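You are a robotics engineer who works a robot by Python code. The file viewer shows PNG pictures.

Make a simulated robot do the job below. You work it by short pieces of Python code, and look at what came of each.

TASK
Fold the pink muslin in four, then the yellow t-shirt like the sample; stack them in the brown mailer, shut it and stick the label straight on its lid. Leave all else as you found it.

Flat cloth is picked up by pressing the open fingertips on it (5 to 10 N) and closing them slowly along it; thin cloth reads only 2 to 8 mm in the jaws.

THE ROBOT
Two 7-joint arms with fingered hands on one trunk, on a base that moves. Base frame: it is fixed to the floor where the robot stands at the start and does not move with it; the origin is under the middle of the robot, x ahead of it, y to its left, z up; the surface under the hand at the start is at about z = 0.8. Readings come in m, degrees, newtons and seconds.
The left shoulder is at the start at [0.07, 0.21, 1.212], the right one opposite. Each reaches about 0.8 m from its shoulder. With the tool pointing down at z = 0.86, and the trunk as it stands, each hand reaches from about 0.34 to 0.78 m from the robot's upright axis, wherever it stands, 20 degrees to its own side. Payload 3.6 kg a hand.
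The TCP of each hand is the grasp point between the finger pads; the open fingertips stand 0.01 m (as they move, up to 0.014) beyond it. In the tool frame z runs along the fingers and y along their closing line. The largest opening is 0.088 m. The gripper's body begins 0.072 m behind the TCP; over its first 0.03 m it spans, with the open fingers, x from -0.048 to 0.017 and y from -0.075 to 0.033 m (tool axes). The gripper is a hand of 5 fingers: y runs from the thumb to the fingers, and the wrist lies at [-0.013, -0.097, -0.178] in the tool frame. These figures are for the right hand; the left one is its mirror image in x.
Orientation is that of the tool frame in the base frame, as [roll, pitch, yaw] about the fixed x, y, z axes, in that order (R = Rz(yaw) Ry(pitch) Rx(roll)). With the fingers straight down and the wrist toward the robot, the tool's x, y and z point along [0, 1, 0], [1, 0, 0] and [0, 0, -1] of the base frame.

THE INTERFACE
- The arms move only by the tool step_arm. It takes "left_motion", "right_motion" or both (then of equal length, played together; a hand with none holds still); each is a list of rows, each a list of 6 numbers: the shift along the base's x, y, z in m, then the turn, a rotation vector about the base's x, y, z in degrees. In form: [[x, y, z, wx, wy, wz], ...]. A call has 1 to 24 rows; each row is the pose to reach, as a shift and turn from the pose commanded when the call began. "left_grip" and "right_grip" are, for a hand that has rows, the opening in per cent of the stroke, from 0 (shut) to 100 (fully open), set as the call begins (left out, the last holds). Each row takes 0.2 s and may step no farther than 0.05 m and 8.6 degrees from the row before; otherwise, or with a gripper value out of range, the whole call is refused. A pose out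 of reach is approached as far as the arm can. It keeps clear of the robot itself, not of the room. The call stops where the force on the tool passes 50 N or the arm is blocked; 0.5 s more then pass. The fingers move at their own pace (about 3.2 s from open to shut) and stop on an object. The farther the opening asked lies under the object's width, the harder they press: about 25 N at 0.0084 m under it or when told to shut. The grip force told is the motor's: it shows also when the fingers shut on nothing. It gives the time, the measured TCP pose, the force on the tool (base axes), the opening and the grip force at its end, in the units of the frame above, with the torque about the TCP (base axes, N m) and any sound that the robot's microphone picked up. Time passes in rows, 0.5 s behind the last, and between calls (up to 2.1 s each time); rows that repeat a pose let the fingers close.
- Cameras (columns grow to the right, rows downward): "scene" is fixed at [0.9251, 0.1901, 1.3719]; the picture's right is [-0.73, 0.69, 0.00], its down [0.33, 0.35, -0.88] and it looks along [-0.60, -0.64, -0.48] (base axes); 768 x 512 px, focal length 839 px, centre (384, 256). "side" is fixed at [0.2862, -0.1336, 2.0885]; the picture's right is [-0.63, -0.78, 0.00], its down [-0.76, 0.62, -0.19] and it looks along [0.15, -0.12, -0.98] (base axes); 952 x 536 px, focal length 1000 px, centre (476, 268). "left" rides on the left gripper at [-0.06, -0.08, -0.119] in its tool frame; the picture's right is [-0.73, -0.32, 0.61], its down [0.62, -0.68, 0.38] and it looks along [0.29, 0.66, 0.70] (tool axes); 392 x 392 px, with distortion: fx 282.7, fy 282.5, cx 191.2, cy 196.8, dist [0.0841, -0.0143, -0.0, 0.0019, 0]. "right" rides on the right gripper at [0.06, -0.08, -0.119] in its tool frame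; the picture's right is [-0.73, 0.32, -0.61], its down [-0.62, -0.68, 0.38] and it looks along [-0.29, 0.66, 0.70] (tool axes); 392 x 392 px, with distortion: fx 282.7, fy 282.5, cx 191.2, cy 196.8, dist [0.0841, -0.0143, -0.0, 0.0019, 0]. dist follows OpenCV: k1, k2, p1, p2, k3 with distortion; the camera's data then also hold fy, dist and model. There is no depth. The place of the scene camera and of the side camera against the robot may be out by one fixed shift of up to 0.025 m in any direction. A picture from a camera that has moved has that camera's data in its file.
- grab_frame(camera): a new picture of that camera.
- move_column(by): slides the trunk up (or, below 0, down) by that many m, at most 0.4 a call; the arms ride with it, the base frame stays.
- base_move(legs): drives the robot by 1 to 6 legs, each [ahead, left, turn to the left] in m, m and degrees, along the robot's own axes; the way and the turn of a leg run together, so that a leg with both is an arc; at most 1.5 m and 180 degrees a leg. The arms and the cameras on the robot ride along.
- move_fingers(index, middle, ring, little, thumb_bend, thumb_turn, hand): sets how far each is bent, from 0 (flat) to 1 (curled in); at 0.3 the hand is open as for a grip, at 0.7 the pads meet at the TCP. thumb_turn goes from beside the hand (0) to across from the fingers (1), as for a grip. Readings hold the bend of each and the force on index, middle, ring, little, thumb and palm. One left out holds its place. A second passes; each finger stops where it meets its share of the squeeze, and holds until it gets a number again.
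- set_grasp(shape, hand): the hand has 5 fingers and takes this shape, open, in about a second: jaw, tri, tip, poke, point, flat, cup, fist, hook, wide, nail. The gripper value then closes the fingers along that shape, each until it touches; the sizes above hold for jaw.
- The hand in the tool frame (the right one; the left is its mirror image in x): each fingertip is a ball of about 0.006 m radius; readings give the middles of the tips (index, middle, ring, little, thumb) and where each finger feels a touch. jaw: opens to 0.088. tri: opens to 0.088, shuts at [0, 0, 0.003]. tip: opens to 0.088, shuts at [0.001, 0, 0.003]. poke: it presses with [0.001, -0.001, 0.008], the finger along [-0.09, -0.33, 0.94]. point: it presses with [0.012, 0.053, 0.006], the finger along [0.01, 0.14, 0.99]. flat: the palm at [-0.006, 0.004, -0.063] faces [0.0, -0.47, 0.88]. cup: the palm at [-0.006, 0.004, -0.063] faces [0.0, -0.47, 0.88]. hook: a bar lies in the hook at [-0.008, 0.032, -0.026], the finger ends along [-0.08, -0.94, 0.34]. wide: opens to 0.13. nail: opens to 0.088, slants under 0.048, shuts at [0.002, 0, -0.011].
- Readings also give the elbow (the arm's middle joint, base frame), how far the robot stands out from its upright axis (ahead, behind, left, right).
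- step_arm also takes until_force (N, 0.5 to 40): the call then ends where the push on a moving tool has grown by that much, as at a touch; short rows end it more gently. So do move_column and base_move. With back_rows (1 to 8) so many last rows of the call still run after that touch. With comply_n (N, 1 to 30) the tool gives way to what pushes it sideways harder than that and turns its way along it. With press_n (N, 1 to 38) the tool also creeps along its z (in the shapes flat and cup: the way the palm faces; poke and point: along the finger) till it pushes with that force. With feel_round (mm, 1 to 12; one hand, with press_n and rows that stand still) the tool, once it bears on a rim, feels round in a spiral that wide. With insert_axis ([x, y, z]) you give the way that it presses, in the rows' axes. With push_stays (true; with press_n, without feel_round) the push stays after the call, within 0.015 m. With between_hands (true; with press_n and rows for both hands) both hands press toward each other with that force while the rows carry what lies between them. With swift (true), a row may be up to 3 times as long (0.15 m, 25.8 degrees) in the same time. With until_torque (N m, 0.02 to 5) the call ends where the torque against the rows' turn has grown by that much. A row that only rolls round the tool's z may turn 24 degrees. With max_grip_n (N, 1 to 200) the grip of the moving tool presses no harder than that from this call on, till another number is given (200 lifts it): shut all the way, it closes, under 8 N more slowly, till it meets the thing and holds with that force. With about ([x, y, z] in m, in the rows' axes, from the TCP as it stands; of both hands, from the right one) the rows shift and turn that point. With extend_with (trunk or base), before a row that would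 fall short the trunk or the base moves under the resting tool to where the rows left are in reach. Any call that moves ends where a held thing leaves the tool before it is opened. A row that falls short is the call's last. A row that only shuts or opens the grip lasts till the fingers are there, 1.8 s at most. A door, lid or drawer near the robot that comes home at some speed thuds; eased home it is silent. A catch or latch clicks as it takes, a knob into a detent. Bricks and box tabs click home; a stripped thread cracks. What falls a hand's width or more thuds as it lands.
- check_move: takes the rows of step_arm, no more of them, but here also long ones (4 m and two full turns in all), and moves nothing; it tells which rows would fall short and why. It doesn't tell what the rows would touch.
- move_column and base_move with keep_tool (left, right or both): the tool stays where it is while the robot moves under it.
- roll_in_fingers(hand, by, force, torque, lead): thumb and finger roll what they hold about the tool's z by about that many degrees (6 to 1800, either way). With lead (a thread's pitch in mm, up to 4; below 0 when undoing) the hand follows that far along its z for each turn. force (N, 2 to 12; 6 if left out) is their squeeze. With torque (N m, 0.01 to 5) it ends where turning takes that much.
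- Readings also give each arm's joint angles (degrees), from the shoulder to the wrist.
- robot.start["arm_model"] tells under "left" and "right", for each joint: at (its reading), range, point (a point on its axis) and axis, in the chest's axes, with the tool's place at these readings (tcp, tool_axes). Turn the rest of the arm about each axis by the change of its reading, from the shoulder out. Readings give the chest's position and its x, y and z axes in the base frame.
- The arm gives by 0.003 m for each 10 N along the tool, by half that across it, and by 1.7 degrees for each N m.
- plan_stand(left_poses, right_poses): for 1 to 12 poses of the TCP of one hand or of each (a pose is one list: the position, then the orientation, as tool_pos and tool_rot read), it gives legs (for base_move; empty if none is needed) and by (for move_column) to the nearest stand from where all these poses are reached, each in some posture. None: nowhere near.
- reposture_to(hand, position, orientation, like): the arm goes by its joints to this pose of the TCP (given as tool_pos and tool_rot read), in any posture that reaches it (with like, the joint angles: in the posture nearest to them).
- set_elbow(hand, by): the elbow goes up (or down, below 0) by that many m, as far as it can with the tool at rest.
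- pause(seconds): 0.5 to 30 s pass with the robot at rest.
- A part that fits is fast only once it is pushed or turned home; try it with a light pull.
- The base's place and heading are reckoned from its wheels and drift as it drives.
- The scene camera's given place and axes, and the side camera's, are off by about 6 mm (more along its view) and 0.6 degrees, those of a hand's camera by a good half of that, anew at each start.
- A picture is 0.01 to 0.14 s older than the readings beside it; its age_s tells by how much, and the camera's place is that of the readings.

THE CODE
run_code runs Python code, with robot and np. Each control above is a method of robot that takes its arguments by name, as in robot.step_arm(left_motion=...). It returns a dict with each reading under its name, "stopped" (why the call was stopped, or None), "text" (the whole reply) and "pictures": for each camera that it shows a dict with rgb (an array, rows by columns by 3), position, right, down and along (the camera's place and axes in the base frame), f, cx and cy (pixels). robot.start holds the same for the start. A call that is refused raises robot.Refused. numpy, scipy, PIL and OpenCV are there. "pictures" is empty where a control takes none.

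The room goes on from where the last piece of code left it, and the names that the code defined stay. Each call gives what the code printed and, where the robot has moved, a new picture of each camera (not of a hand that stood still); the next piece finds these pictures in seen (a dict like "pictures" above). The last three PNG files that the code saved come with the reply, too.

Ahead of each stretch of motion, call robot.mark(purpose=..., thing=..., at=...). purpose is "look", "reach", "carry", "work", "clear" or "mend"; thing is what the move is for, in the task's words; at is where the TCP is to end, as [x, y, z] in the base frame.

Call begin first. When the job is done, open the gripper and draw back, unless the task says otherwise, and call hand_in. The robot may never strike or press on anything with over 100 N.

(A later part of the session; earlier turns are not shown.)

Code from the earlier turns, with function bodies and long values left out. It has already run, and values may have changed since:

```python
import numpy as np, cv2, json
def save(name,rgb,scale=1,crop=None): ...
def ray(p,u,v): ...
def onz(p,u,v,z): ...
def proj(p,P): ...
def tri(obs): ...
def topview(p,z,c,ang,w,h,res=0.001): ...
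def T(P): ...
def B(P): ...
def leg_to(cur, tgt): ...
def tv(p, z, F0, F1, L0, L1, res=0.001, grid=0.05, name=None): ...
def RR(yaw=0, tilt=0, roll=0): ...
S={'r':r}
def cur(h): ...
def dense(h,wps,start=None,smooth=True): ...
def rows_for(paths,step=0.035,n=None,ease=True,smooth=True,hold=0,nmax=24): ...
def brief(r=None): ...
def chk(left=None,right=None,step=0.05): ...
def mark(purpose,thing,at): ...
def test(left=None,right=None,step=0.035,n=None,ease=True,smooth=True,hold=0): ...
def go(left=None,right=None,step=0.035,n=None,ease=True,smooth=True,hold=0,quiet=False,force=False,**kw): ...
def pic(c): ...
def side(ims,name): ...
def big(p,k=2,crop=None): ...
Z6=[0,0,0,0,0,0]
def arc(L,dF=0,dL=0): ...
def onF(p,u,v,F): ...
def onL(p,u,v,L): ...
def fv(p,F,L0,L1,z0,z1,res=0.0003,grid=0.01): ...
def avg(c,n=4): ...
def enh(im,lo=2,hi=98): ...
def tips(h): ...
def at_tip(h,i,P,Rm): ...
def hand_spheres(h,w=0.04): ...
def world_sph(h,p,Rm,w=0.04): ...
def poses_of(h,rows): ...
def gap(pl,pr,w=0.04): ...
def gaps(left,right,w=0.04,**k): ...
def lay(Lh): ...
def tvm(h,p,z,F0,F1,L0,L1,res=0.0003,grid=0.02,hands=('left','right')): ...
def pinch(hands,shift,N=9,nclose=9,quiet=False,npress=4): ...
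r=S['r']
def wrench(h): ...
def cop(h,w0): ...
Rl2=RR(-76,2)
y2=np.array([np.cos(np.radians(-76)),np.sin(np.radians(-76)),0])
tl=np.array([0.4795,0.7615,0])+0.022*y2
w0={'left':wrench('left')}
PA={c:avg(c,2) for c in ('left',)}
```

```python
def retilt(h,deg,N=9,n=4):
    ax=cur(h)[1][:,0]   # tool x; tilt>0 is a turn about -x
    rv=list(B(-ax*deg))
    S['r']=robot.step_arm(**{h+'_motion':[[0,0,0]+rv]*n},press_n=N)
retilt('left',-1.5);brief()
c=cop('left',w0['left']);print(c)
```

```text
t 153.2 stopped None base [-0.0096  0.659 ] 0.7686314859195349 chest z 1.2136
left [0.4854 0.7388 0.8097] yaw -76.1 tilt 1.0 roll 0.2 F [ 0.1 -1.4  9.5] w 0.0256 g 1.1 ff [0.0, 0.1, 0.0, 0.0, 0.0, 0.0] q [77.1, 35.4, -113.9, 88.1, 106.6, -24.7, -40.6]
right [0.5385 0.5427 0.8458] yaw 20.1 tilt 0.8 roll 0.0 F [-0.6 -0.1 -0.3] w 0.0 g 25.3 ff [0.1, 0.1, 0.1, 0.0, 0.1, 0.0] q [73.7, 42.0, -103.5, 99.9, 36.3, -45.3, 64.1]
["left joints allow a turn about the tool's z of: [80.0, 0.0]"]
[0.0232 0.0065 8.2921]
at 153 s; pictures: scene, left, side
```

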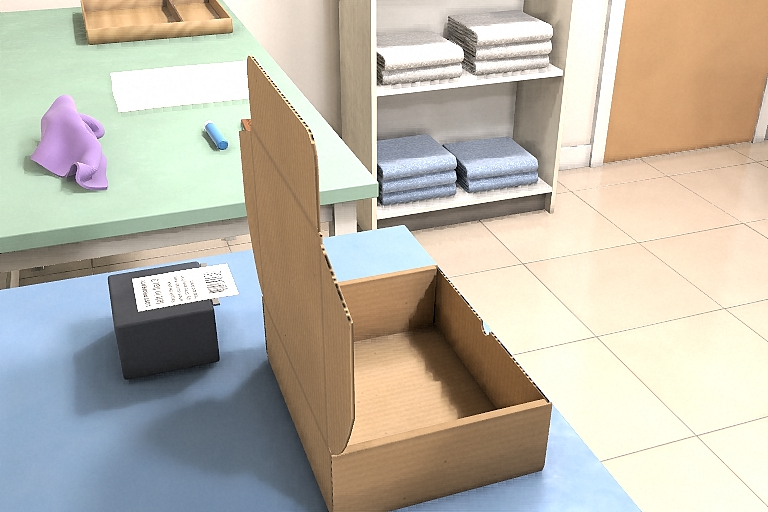

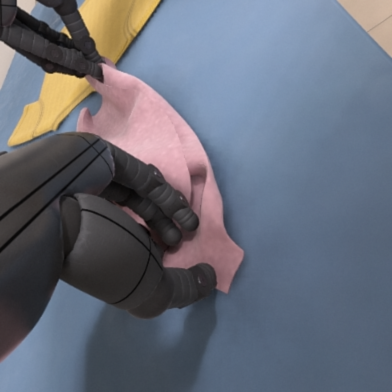

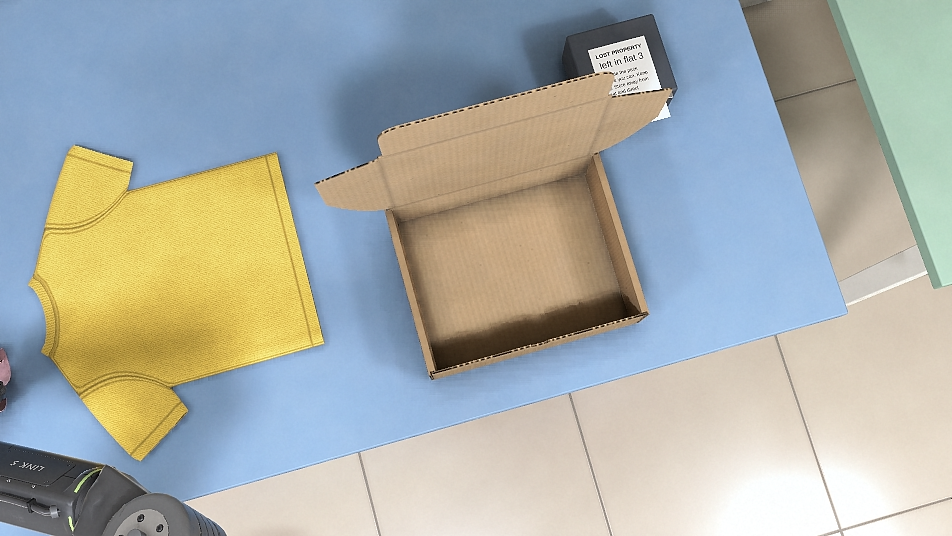

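```python
S['r']=robot.step_arm(left_motion=[list(B(-y2*0.001*min(i+1,4)))+[0,0,0] for i in range(7)],left_grip=0,press_n=6);brief()
print(S['r']['left_fingertips'])
PB={c:avg(c,2) for c in ('left',)}
pl,Rl=cur('left')
go(left=[(pl+[0,0.002,0.035],Rl)],n=5)
PA={c:avg(c,2) for c in ('left',)}
side([enh(big(PB['left'])),enh(big(PA['left']))],'a.png')
```

```text
t 155.2 stopped stopped in row 7 (left hand): the held thing left the tool; the commanded pose is now the measured one base [-0.0095  0.6591] 0.7686314859195349 chest z 1.2135
left [0.4845 0.7439 0.8107] yaw -76.0 tilt 0.9 roll 0.0 F [0.3 0.  6.9] w 0.0 g 0.1 ff [0.0, 0.1, 0.0, 0.0, 0.1, 0.0] q [77.1, 36.3, -113.6, 88.6, 106.6, -25.1, -40.9]
right [0.5385 0.5434 0.8458] yaw 20.1 tilt 0.8 roll 0.0 F [-0.6 -0.3  0.5] w 0.0 g 24.7 ff [0.1, 0.0, 0.1, 0.0, 0.0, 0.1] q [73.7, 41.9, -103.5, 99.9, 36.3, -45.3, 64.1]
["left joints allow a turn about the tool's z of: [90.0, 0.0]", 'stopped in row 7 (left hand): the held thing left the tool; the commanded pose is now the measured one']
[[-0.0052, 0.0054, 0.0042], [0.0101, 0.0023, 0.0032], [0.0223, -0.0011, 0.0004], [0.036, -0.0005, -0.0101], [0.0015, 0.0006, 0.0009]]
t 157.3 stopped None base [-0.0096  0.6591] 0.7686314859195349 chest z 1.2135
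left [0.4848 0.7453 0.8433] yaw -76.1 tilt 0.8 roll -0.0 F [ 0.8 -0.8  0.2] w 0.0 g 2.5 ff [0.1, 0.1, 0.0, 0.0, 0.0, 0.1] q [81.3, 38.4, -113.5, 93.1, 105.0, -27.4, -36.7]
right [0.5389 0.5431 0.8456] yaw 20.1 tilt 0.8 roll 0.0 F [-0.8 -0.4  0.5] w 0.0 g 25.6 ff [0.0, 0.0, 0.1, 0.0, 0.0, 0.0] q [73.7, 42.0, -103.5, 100.0, 36.2, -45.3, 64.2]
["left joints allow a turn about the tool's z of: [90.0, 0.0]"]
at 157 s; pictures: scene, left, side, a.png
```

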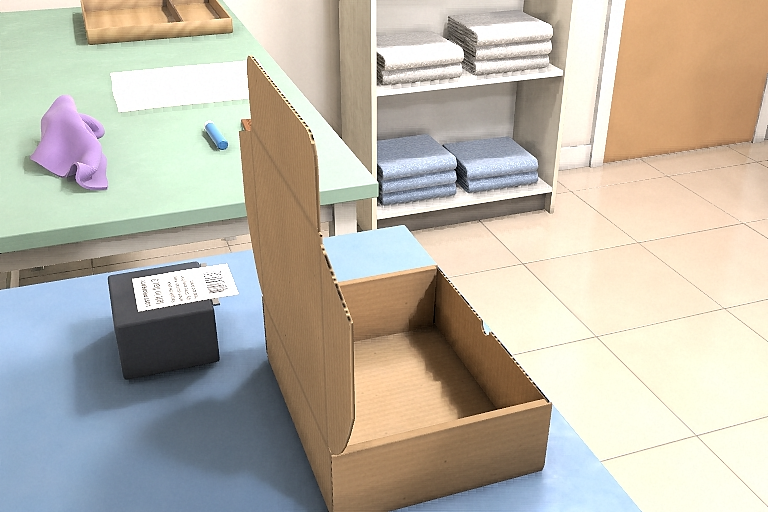

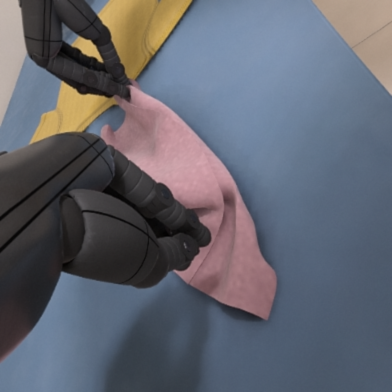

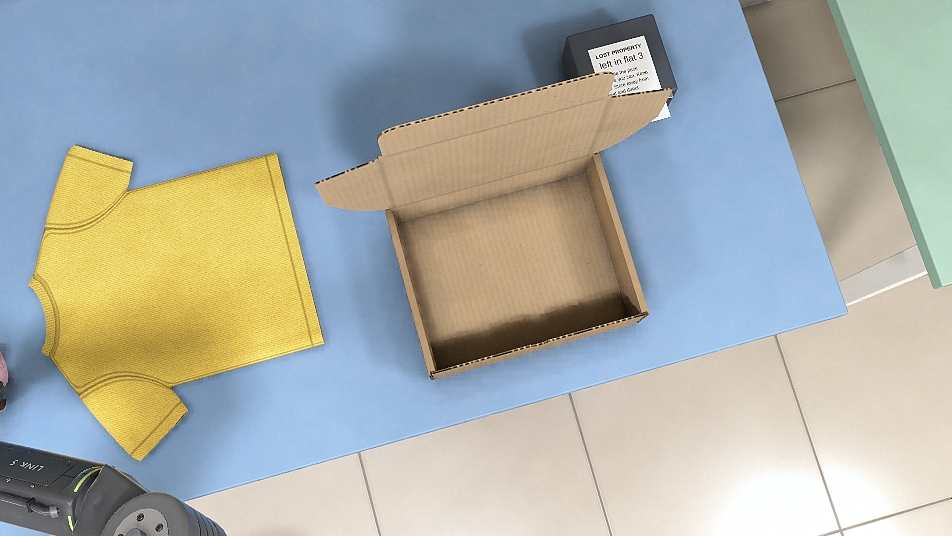

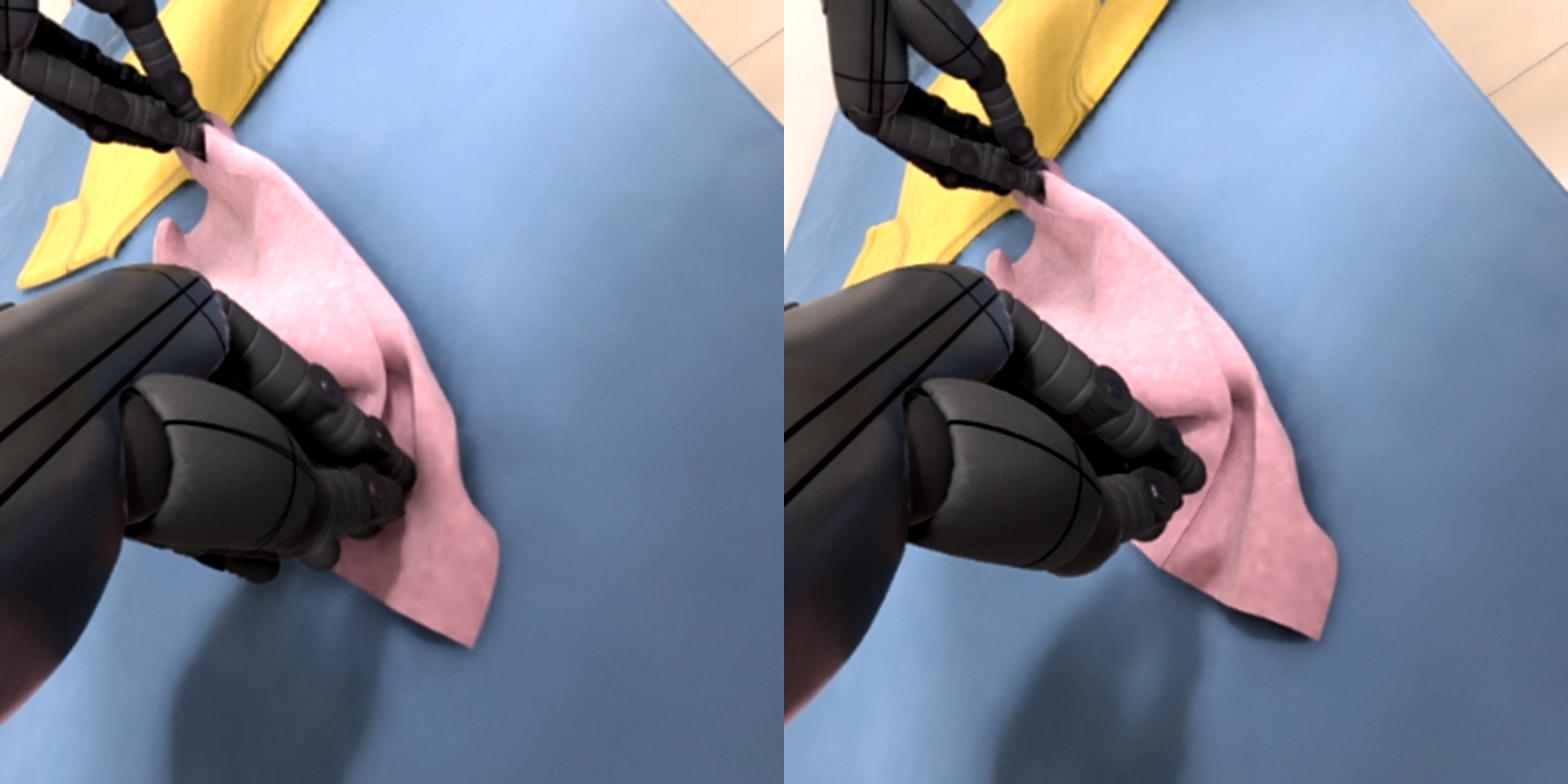

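```python
side([enh(tvm('left',PA['left'],0.804,0.42,0.58,0.66,0.84))],'b.png')
```

```text
at 157 s; pictures: b.png
```

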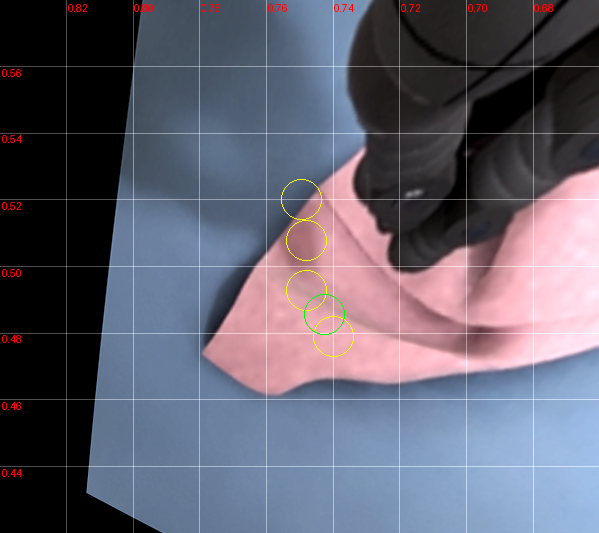

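```python
Rl2=RR(-12,1); y2=np.array([np.cos(np.radians(-12)),np.sin(np.radians(-12)),0])
tl=np.array([0.468,0.753,0])+0.0205*y2
go(left=[(tl+[0,0,0.838],RR(-25,1)),(tl+[0,0,0.8125],Rl2)],n=12,left_grip=33)
PA={c:avg(c,2) for c in ('left',)}
side([tvm('left',PA['left'],0.803,0.42,0.58,0.66,0.84),enh(big(PA['left'],1.5))],'b.png')
```

```text
t 160.3 stopped None base [-0.0096  0.6591] 0.7686314859195349 chest z 1.2138
left [0.4875 0.7483 0.8123] yaw -12.0 tilt 1.3 roll 0.1 F [ 0.  -0.8  0.5] w 0.0307 g 0.1 ff [0.1, 0.1, 0.0, 0.0, 0.0, 0.1] q [62.2, 37.3, -98.4, 105.6, 21.1, -59.3, 78.3]
right [0.5388 0.5431 0.8456] yaw 20.1 tilt 0.8 roll 0.0 F [-0.7 -0.3  0.4] w 0.0 g 25.1 ff [0.0, 0.0, 0.0, 0.0, 0.0, 0.0] q [73.7, 42.0, -103.5, 100.0, 36.2, -45.3, 64.2]
["left joints allow a turn about the tool's z of: [50.0, -130.0]"]
at 160 s; pictures: scene, left, side, b.png
```

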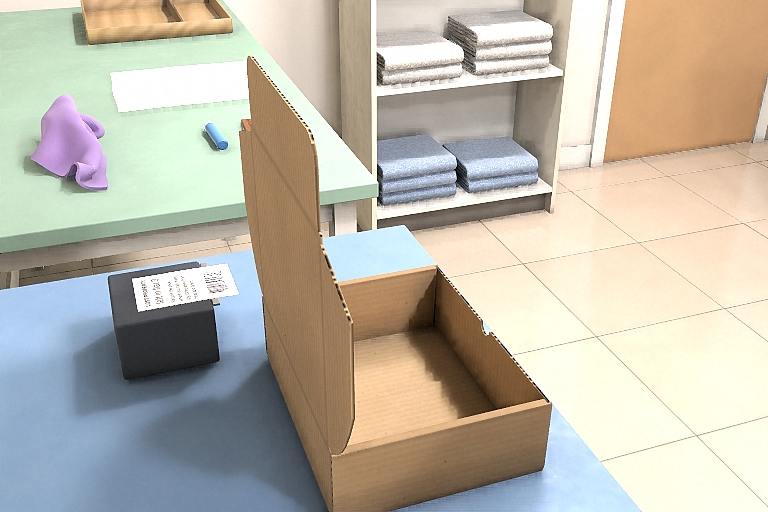

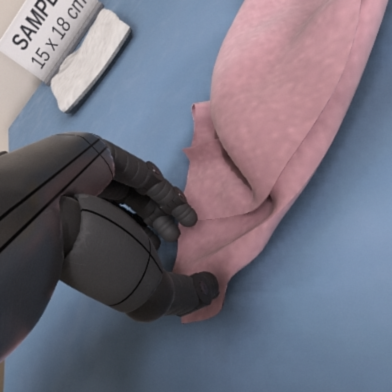

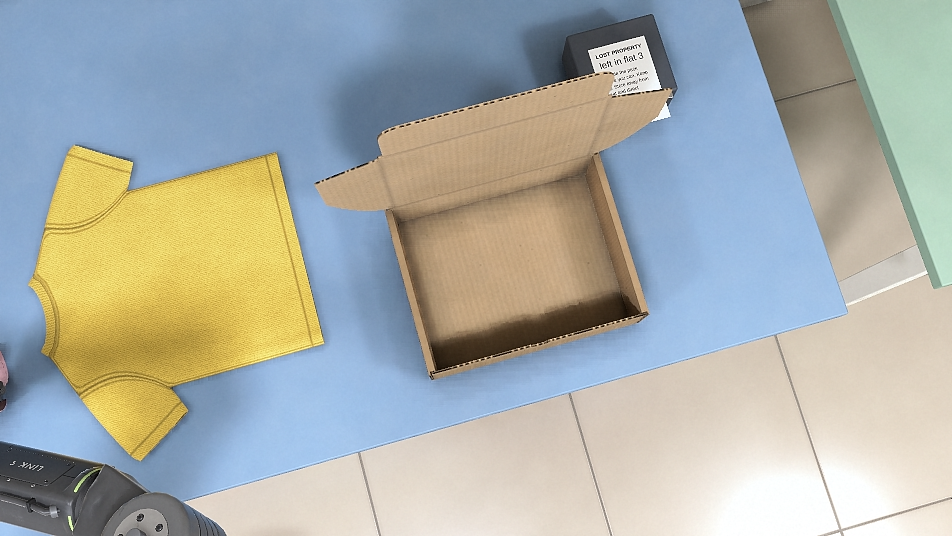

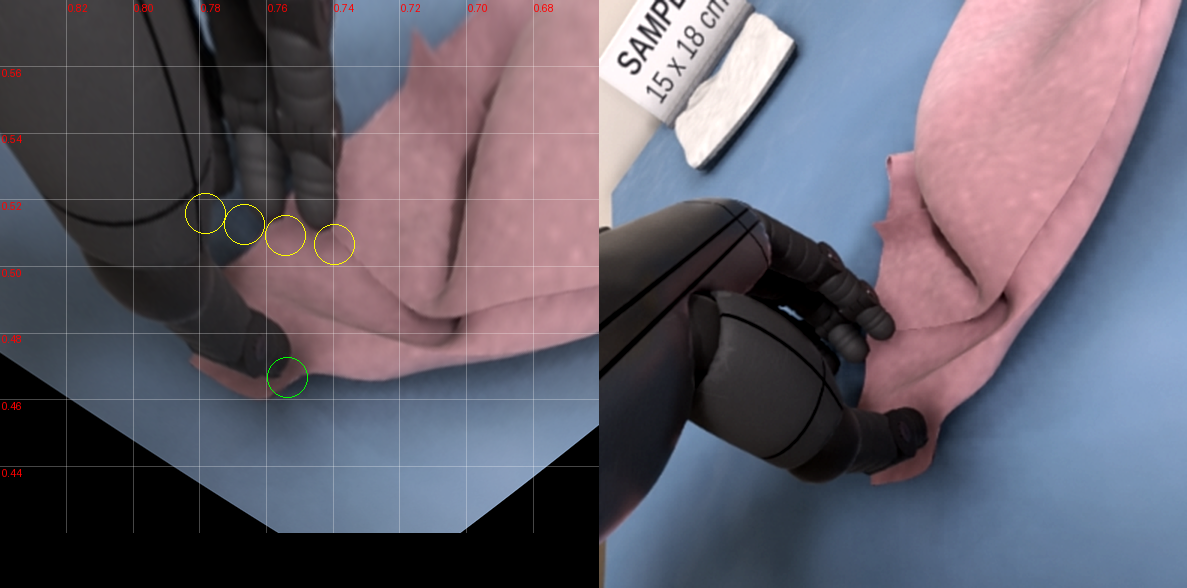

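```python
S['r']=robot.step_arm(left_motion=[list(B([-0.001,0.003,0]))+[0,0,0]]*3,press_n=6);brief()
S['r']=robot.step_arm(left_motion=[Z6]*8,left_grip=0,press_n=6);brief()
print(S['r']['left_fingertips'])
PB={c:avg(c,2) for c in ('left',)}
pl,Rl=cur('left')
go(left=[(pl+[0,0.002,0.035],Rl)],n=5)
PA={c:avg(c,2) for c in ('left',)}
side([enh(big(PB['left'])),enh(big(PA['left']))],'a.png')
```

```text
t 161.5 stopped None base [-0.0096  0.6591] 0.7686314859195349 chest z 1.2138
left [0.4863 0.7516 0.8106] yaw -12.0 tilt 1.1 roll 0.1 F [ 0.6 -0.7  5.9] w 0.0291 g 0.0 ff [0.0, 0.0, 0.1, 0.0, 0.1, 0.0] q [62.0, 37.8, -98.4, 105.6, 21.1, -58.8, 78.1]
right [0.5386 0.543  0.8456] yaw 20.1 tilt 0.8 roll 0.0 F [-0.9 -0.2  0.2] w 0.0 g 25.6 ff [0.0, 0.0, 0.0, 0.0, 0.0, 0.0] q [73.6, 41.9, -103.5, 99.9, 36.3, -45.2, 64.1]
["left joints allow a turn about the tool's z of: [50.0, -130.0]"]
t 164.9 stopped None base [-0.0096  0.6591] 0.7686314859195349 chest z 1.2138
left [0.4869 0.7511 0.8127] yaw -12.1 tilt 1.3 roll 0.0 F [-0.  -0.4  6.2] w 0.0 g 24.7 ff [0.1, 0.0, 0.0, 0.0, 0.0, 0.1] q [62.1, 37.9, -98.1, 105.8, 21.2, -58.9, 78.0]
right [0.5387 0.543  0.8456] yaw 20.1 tilt 0.8 roll 0.0 F [-0.9 -0.5  0.7] w 0.0 g 25.1 ff [0.0, 0.0, 0.1, 0.1, 0.0, 0.0] q [73.7, 41.9, -103.5, 99.9, 36.3, -45.2, 64.1]
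["left joints allow a turn about the tool's z of: [50.0, -130.0]"]
[[-0.0063, 0.0065, 0.0054], [0.0104, -0.0014, 0.0031], [0.0231, -0.0025, -0.0004], [0.0359, 0.0005, -0.0106], [-0.0011, -0.0038, 0.0039]]
t 166.3 stopped None base [-0.0096  0.6591] 0.7686314859195349 chest z 1.2138
left [0.4865 0.7534 0.8454] yaw -12.0 tilt 1.2 roll 0.1 F [ 0.2 -0.6 -0.1] w 0.0 g 24.0 ff [0.0, 0.0, 0.1, 0.1, 0.0, 0.0] q [64.8, 39.9, -96.3, 110.5, 25.0, -62.4, 76.1]
right [0.5388 0.5431 0.8457] yaw 20.1 tilt 0.8 roll 0.0 F [-0.8 -0.4  0.5] w 0.0 g 24.7 ff [0.0, 0.0, 0.0, 0.0, 0.0, 0.0] q [73.7, 42.0, -103.5, 100.0, 36.2, -45.3, 64.2]
["left joints allow a turn about the tool's z of: [40.0, -130.0]"]
at 166 s; pictures: scene, left, side, a.png
```

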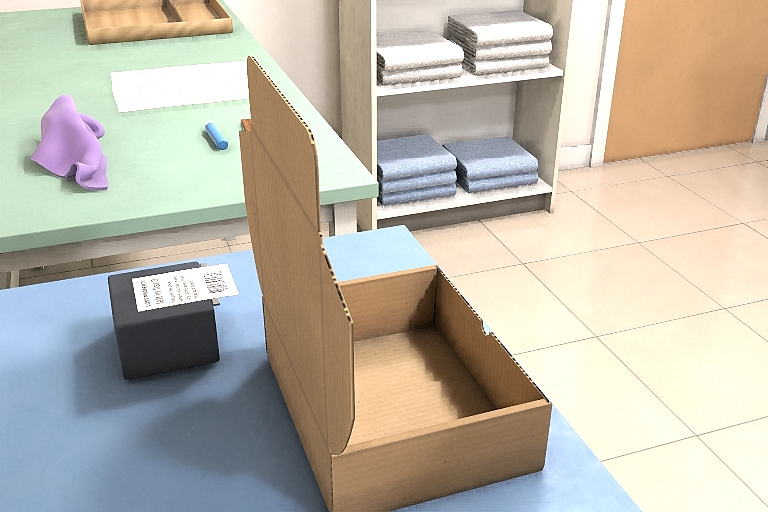

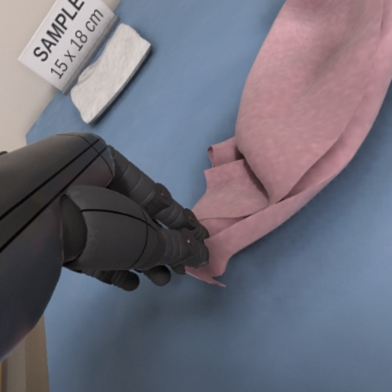

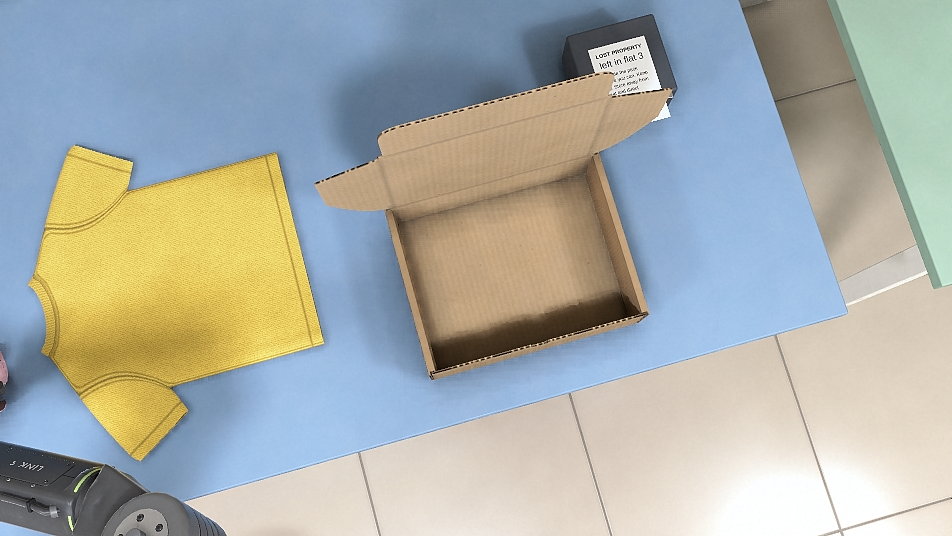

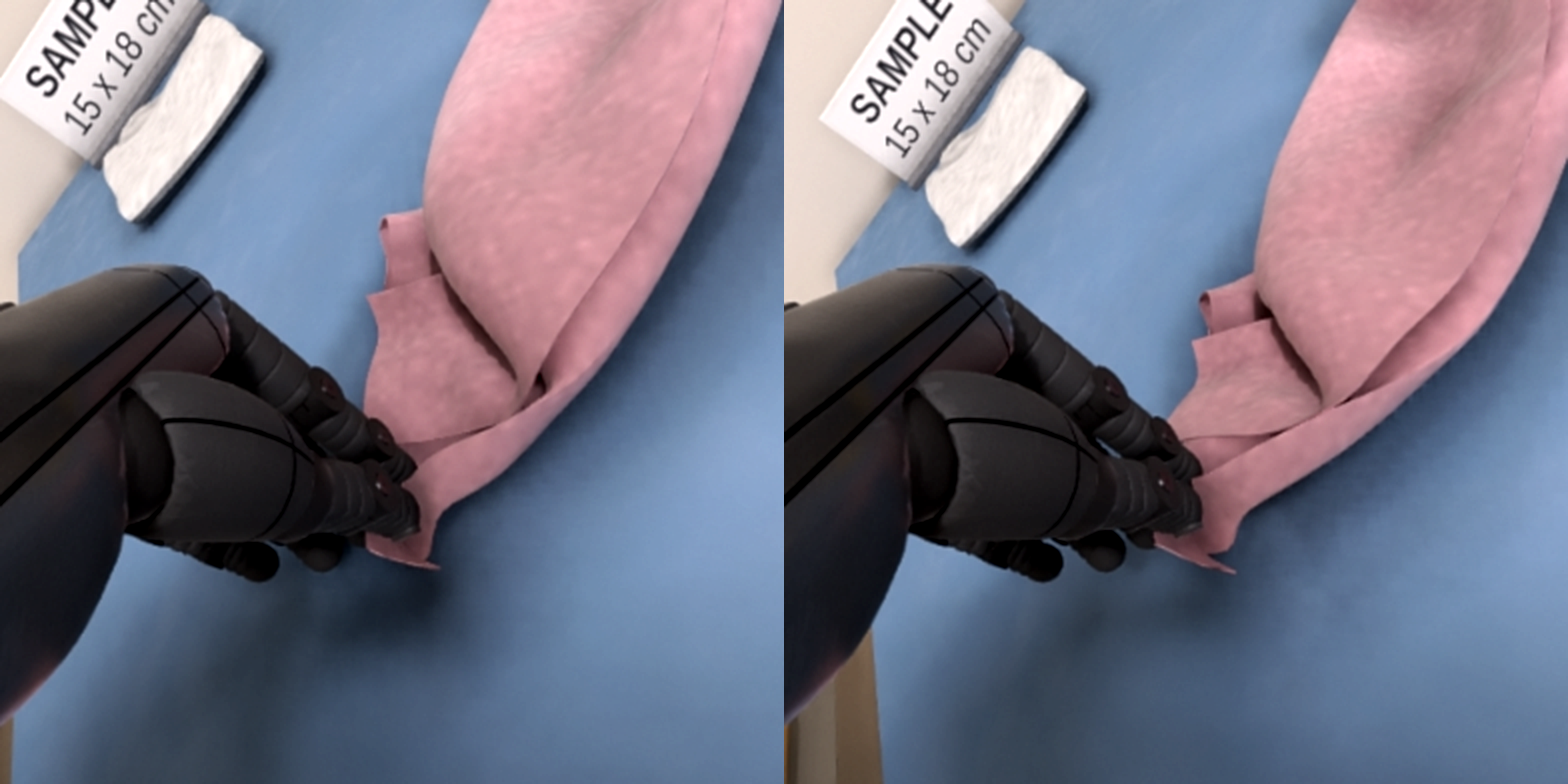

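```python
mark('mend','pink muslin',[0.53,0.705,1.11])
L=[([0.50,0.785,0.92],RR(-8,2)),([0.52,0.812,1.02],RR(-3,3)),([0.53,0.82,1.115],RR(0,5))]
Rr=[([0.53,0.565,0.92],RR(12,2)),([0.527,0.582,1.02],RR(4,3)),([0.53,0.588,1.115],RR(0,5))]
print(test(left=L,right=Rr,step=0.03)[1:])
go(left=L,right=Rr,step=0.03)
PA={c:avg(c,2) for c in ('left','right')}
side([enh(big(PA['left'])),enh(big(PA['right']))],'a.png')
```

```text
(True, ['every row is in reach'])
t 170.0 stopped None base [-0.0096  0.6591] 0.7686314859195349 chest z 1.2135
left [0.5298 0.8197 1.1154] yaw -0.1 tilt 5.0 roll 0.1 F [-0.4 -0.5  0.1] w 0.0 g 25.5 ff [0.0, 0.0, 0.0, 0.0, 0.0, 0.0] q [111.8, 48.6, -102.3, 116.7, 64.6, -71.9, 73.0]
right [0.5301 0.5886 1.1151] yaw -0.1 tilt 4.9 roll -0.1 F [-1.2 -0.7  0.1] w 0.0 g 25.1 ff [0.0, 0.0, 0.0, 0.1, 0.0, 0.1] q [120.7, 32.8, -112.5, 113.1, 68.6, -68.9, 86.9]
["left joints allow a turn about the tool's z of: [120.0, -80.0]", "right joints allow a turn about the tool's z of: [80.0, -120.0]"]
at 170 s; pictures: scene, right, left, side, a.png
```

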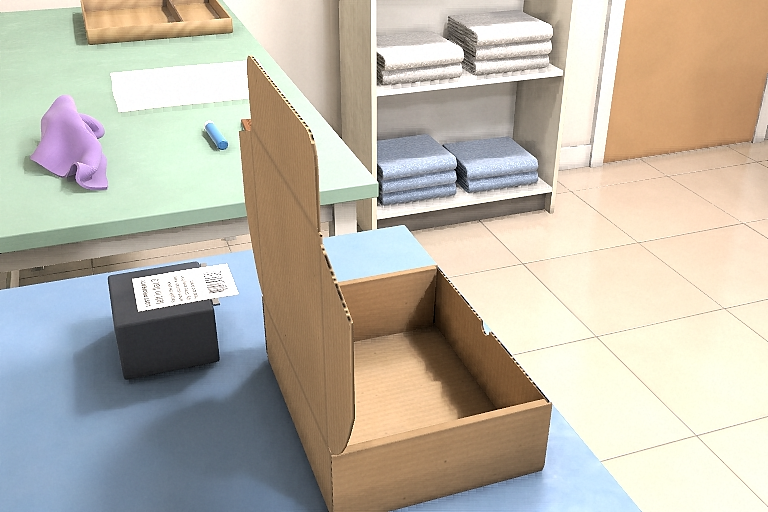

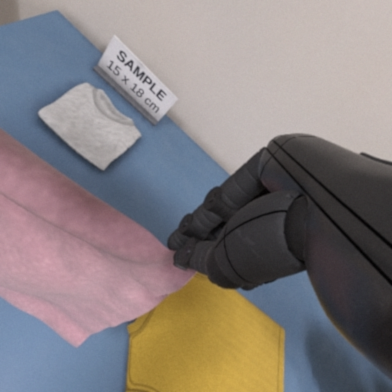

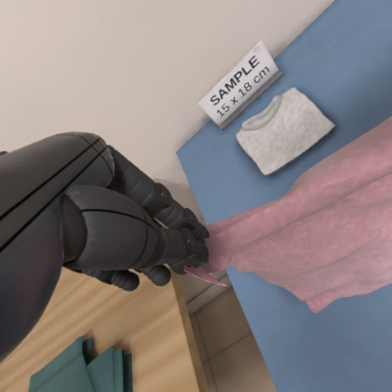

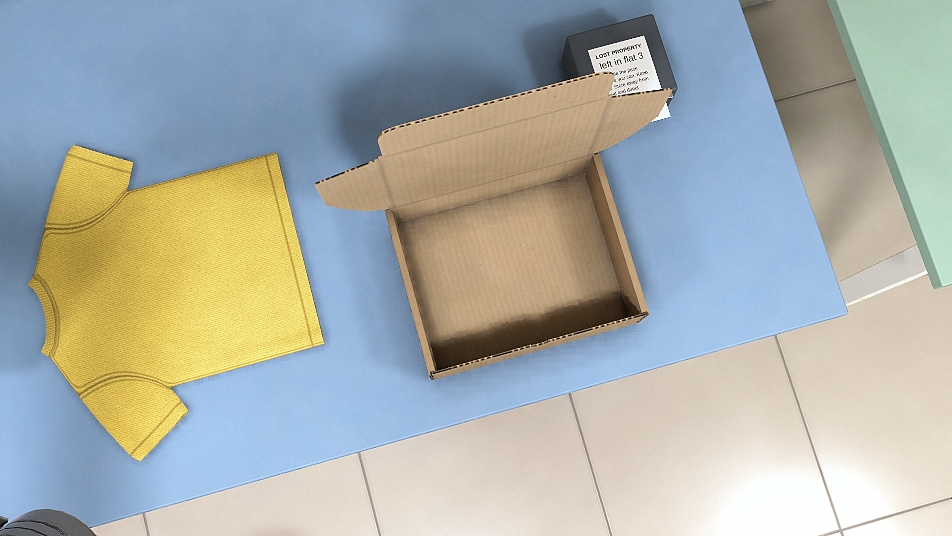

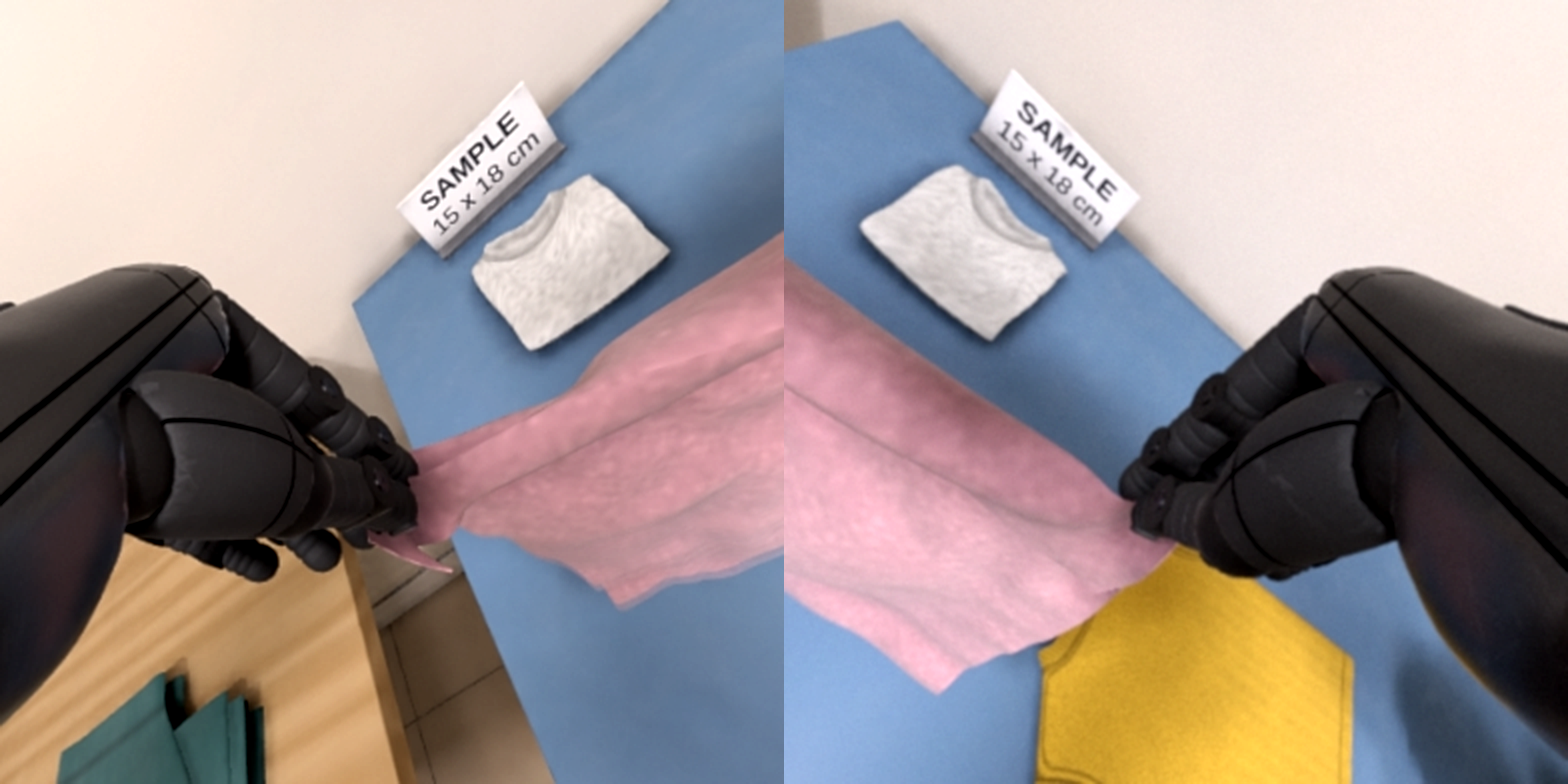

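```python
for z in (0.84,0.86): print(T(onz(PA['left'],312,303,z)),T(onz(PA['right'],79,346,z)))
def two(pts,Ll,Lr): return [([F,Ll,z],RR(0,t)) for F,z,t in pts],[([F,Lr,z],RR(0,t)) for F,z,t in pts]
for F0 in (0.47,0.45,0.43):
    L,Rr=two([(F0+0.03,1.115,5),(F0,1.105,5)],0.823,0.585)
    print(F0,test(left=L,right=Rr,step=0.025)[1:])
```

```text
[0.575  0.8395 0.84  ] [0.5395 0.5316 0.84  ]
[0.5681 0.8355 0.86  ] [0.5345 0.5377 0.86  ]
0.47 (True, ['every row is in reach'])
0.45 (True, ['every row is in reach'])
0.43 (True, ['every row is in reach'])
at 170 s; pictures: scene, side
```

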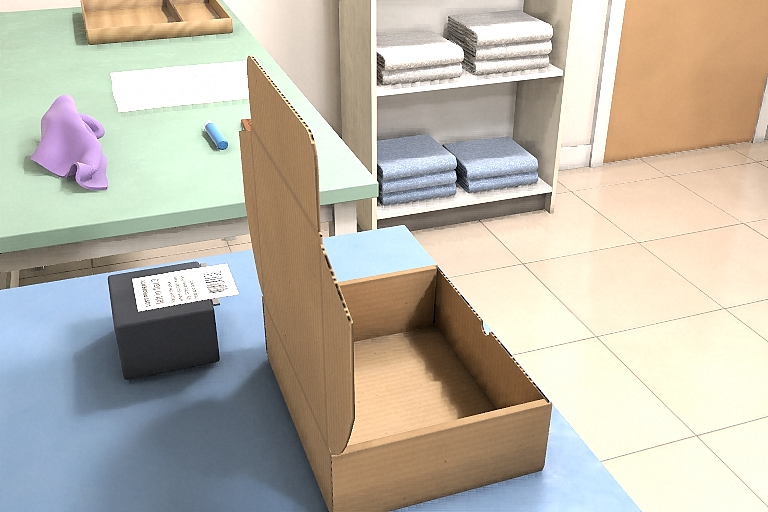

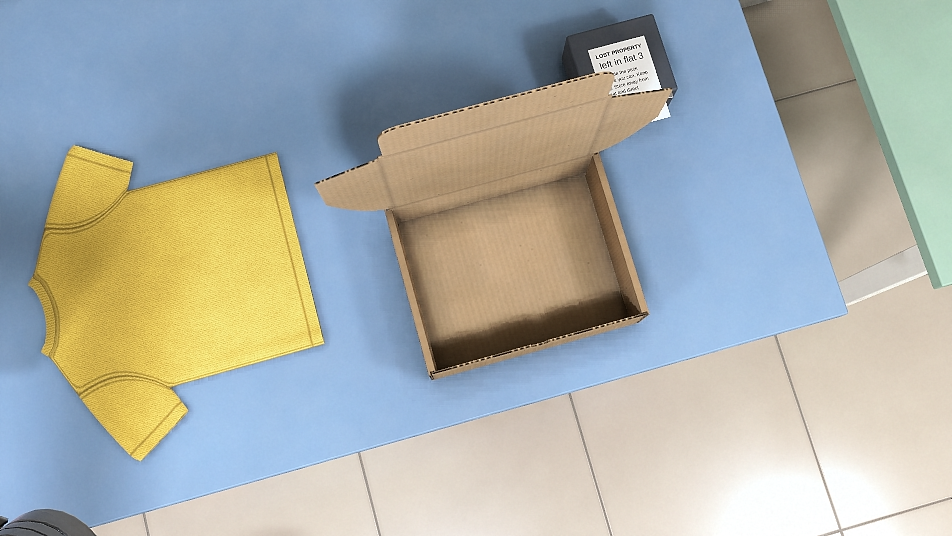

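```python
mark('work','pink muslin',[0.56,0.715,1.015])
L,Rr=two([(0.48,1.113,5),(0.435,1.10,5)],0.833,0.595)
go(left=L,right=Rr,step=0.025,quiet=True)
L,Rr=two([(0.46,1.07,5),(0.51,1.043,4),(0.565,1.015,3)],0.833,0.595)
go(left=L,right=Rr,step=0.02)
PA={c:avg(c,2) for c in ('left','right')}
side([enh(big(PA['left'])),enh(big(PA['right']))],'a.png')
a=tv(PA['left'],0.803,0.44,0.7,0.65,0.95,0.0005,grid=0.02);b=tv(PA['right'],0.803,0.44,0.7,0.48,0.78,0.0005,grid=0.02)
side([a,b],'b.png')
```

```text
t 174.8 stopped None base [-0.0096  0.6591] 0.7686314859195349 chest z 1.2131
left [0.5645 0.8327 1.0149] yaw 0.4 tilt 2.8 roll -0.1 F [-0.2 -1.3  1.3] w 0.0 g 25.2 ff [0.1, 0.0, 0.1, 0.0, 0.0, 0.0] q [109.0, 43.7, -118.7, 108.5, 57.0, -56.4, 78.7]
right [0.5648 0.5949 1.0152] yaw 0.2 tilt 3.0 roll 0.1 F [-0.9  0.5  0.5] w 0.0 g 25.1 ff [0.1, 0.0, 0.0, 0.0, 0.1, 0.0] q [114.3, 25.0, -125.1, 104.6, 60.8, -55.9, 93.8]
["left joints allow a turn about the tool's z of: [120.0, -90.0]", "right joints allow a turn about the tool's z of: [80.0, -40.0]"]
at 175 s; pictures: scene, right, left, side, a.png, b.png
```

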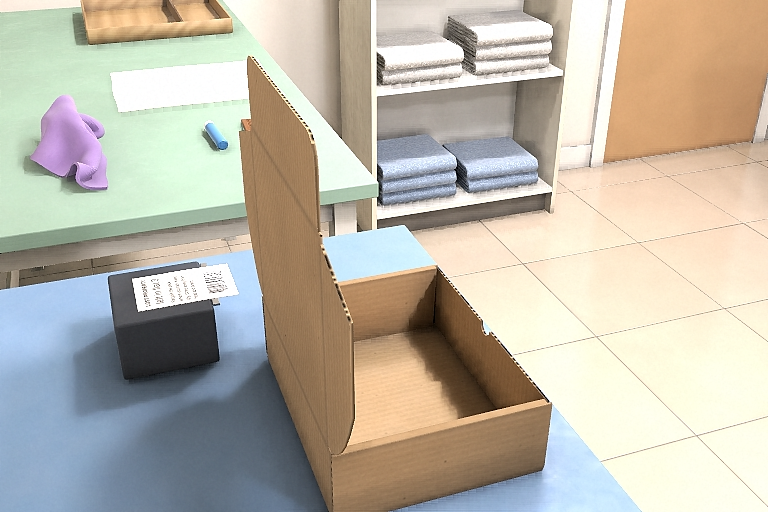

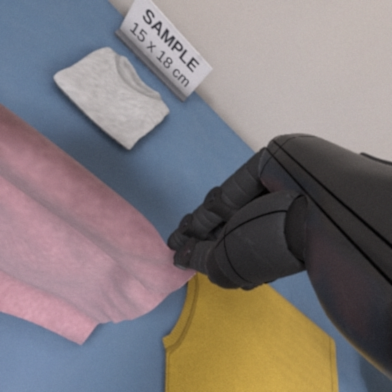

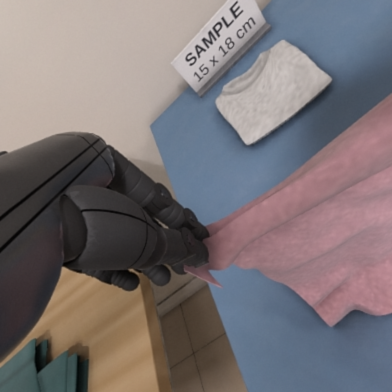

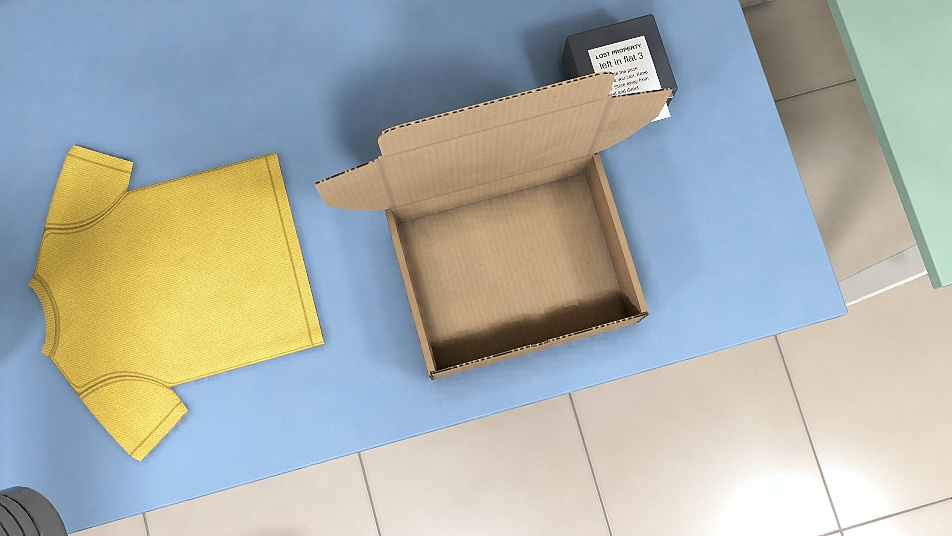

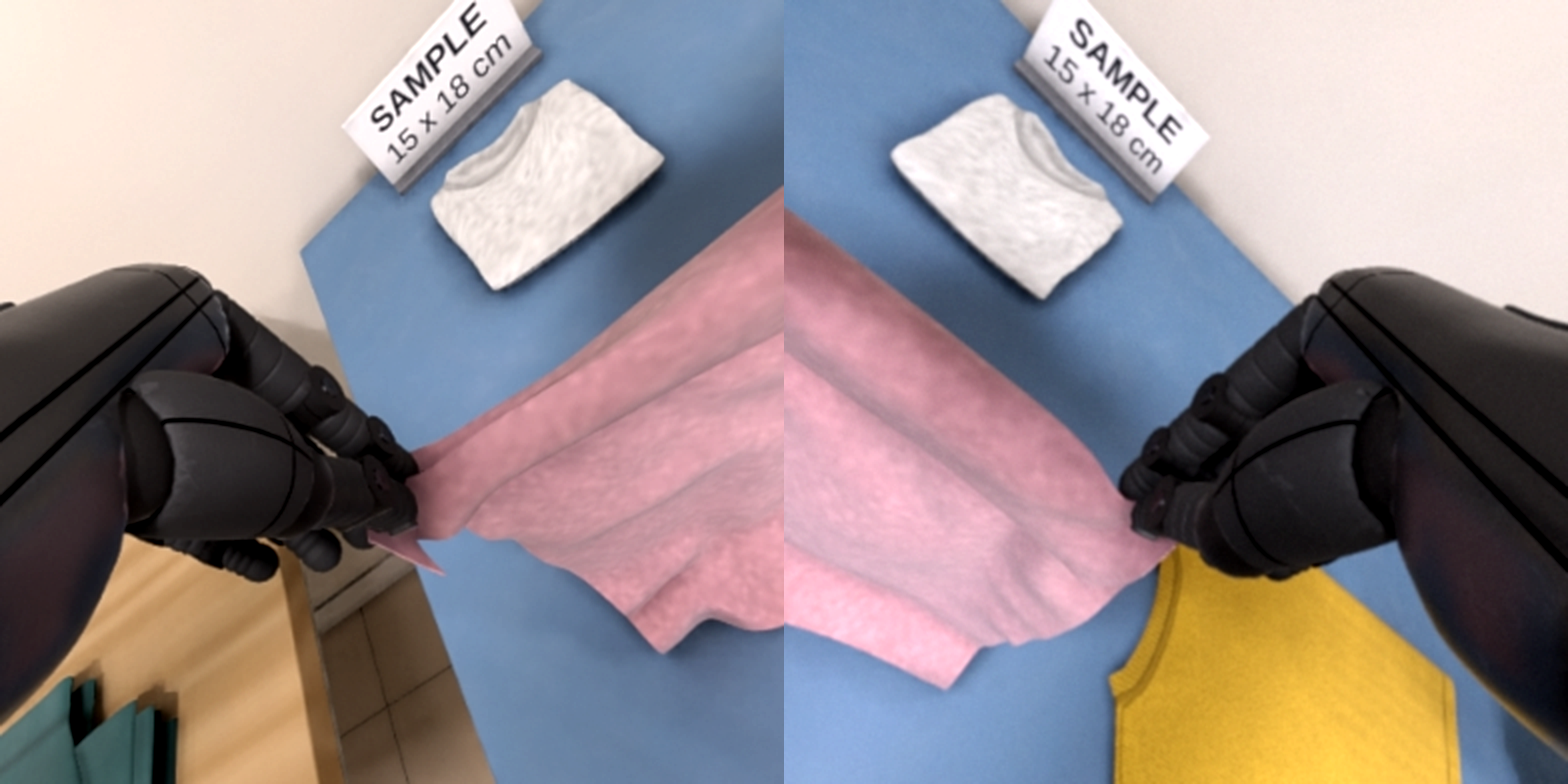

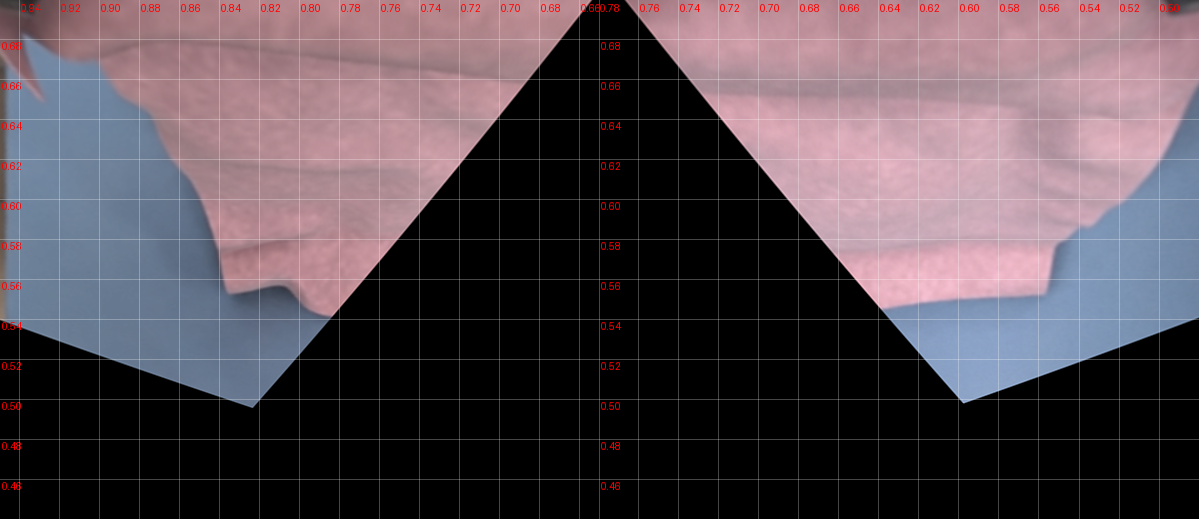

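```python
mark('work','pink muslin',[0.61,0.695,0.83])
pts=[(0.62,0.972,2,-0.006),(0.675,0.922,0,-0.013),(0.703,0.892,0,-0.018),(0.675,0.882,-4,-0.020),(0.64,0.860,-10,-0.021)]
L=[([F,0.833+d,z],RR(0,t)) for F,z,t,d in pts];Rr=[([F,0.595+d,z],RR(0,t)) for F,z,t,d in pts]
go(left=L,right=Rr,step=0.02)
PA={c:avg(c,2) for c in ('left','right')}
side([enh(big(PA['left'])),enh(big(PA['right']))],'a.png')
a=tv(PA['left'],0.803,0.5,0.76,0.62,0.92,0.0005,grid=0.02);b=tv(PA['right'],0.803,0.5,0.76,0.48,0.78,0.0005,grid=0.02)
side([a,b],'b.png')
```

```text
t 178.9 stopped None base [-0.0096  0.6591] 0.7686314859195349 chest z 1.214
left [0.6405 0.8115 0.8601] yaw 0.1 tilt -9.8 roll 0.0 F [-0.3 -1.3 -0.2] w 0.0 g 25.4 ff [0.0, 0.0, 0.1, 0.1, 0.1, 0.0] q [86.9, 22.1, -118.4, 64.1, 75.9, -43.3, 55.1]
right [0.6407 0.5736 0.8594] yaw 0.1 tilt -10.1 roll 0.0 F [-0.6 -0.1 -0.1] w 0.0 g 25.2 ff [0.0, 0.1, 0.0, 0.0, 0.1, 0.1] q [85.9, 16.0, -117.0, 61.7, 74.2, -46.6, 60.3]
["left joints allow a turn about the tool's z of: [60.0, -60.0]", "right joints allow a turn about the tool's z of: [50.0, -60.0]"]
at 179 s; pictures: scene, right, left, side, a.png, b.png
```

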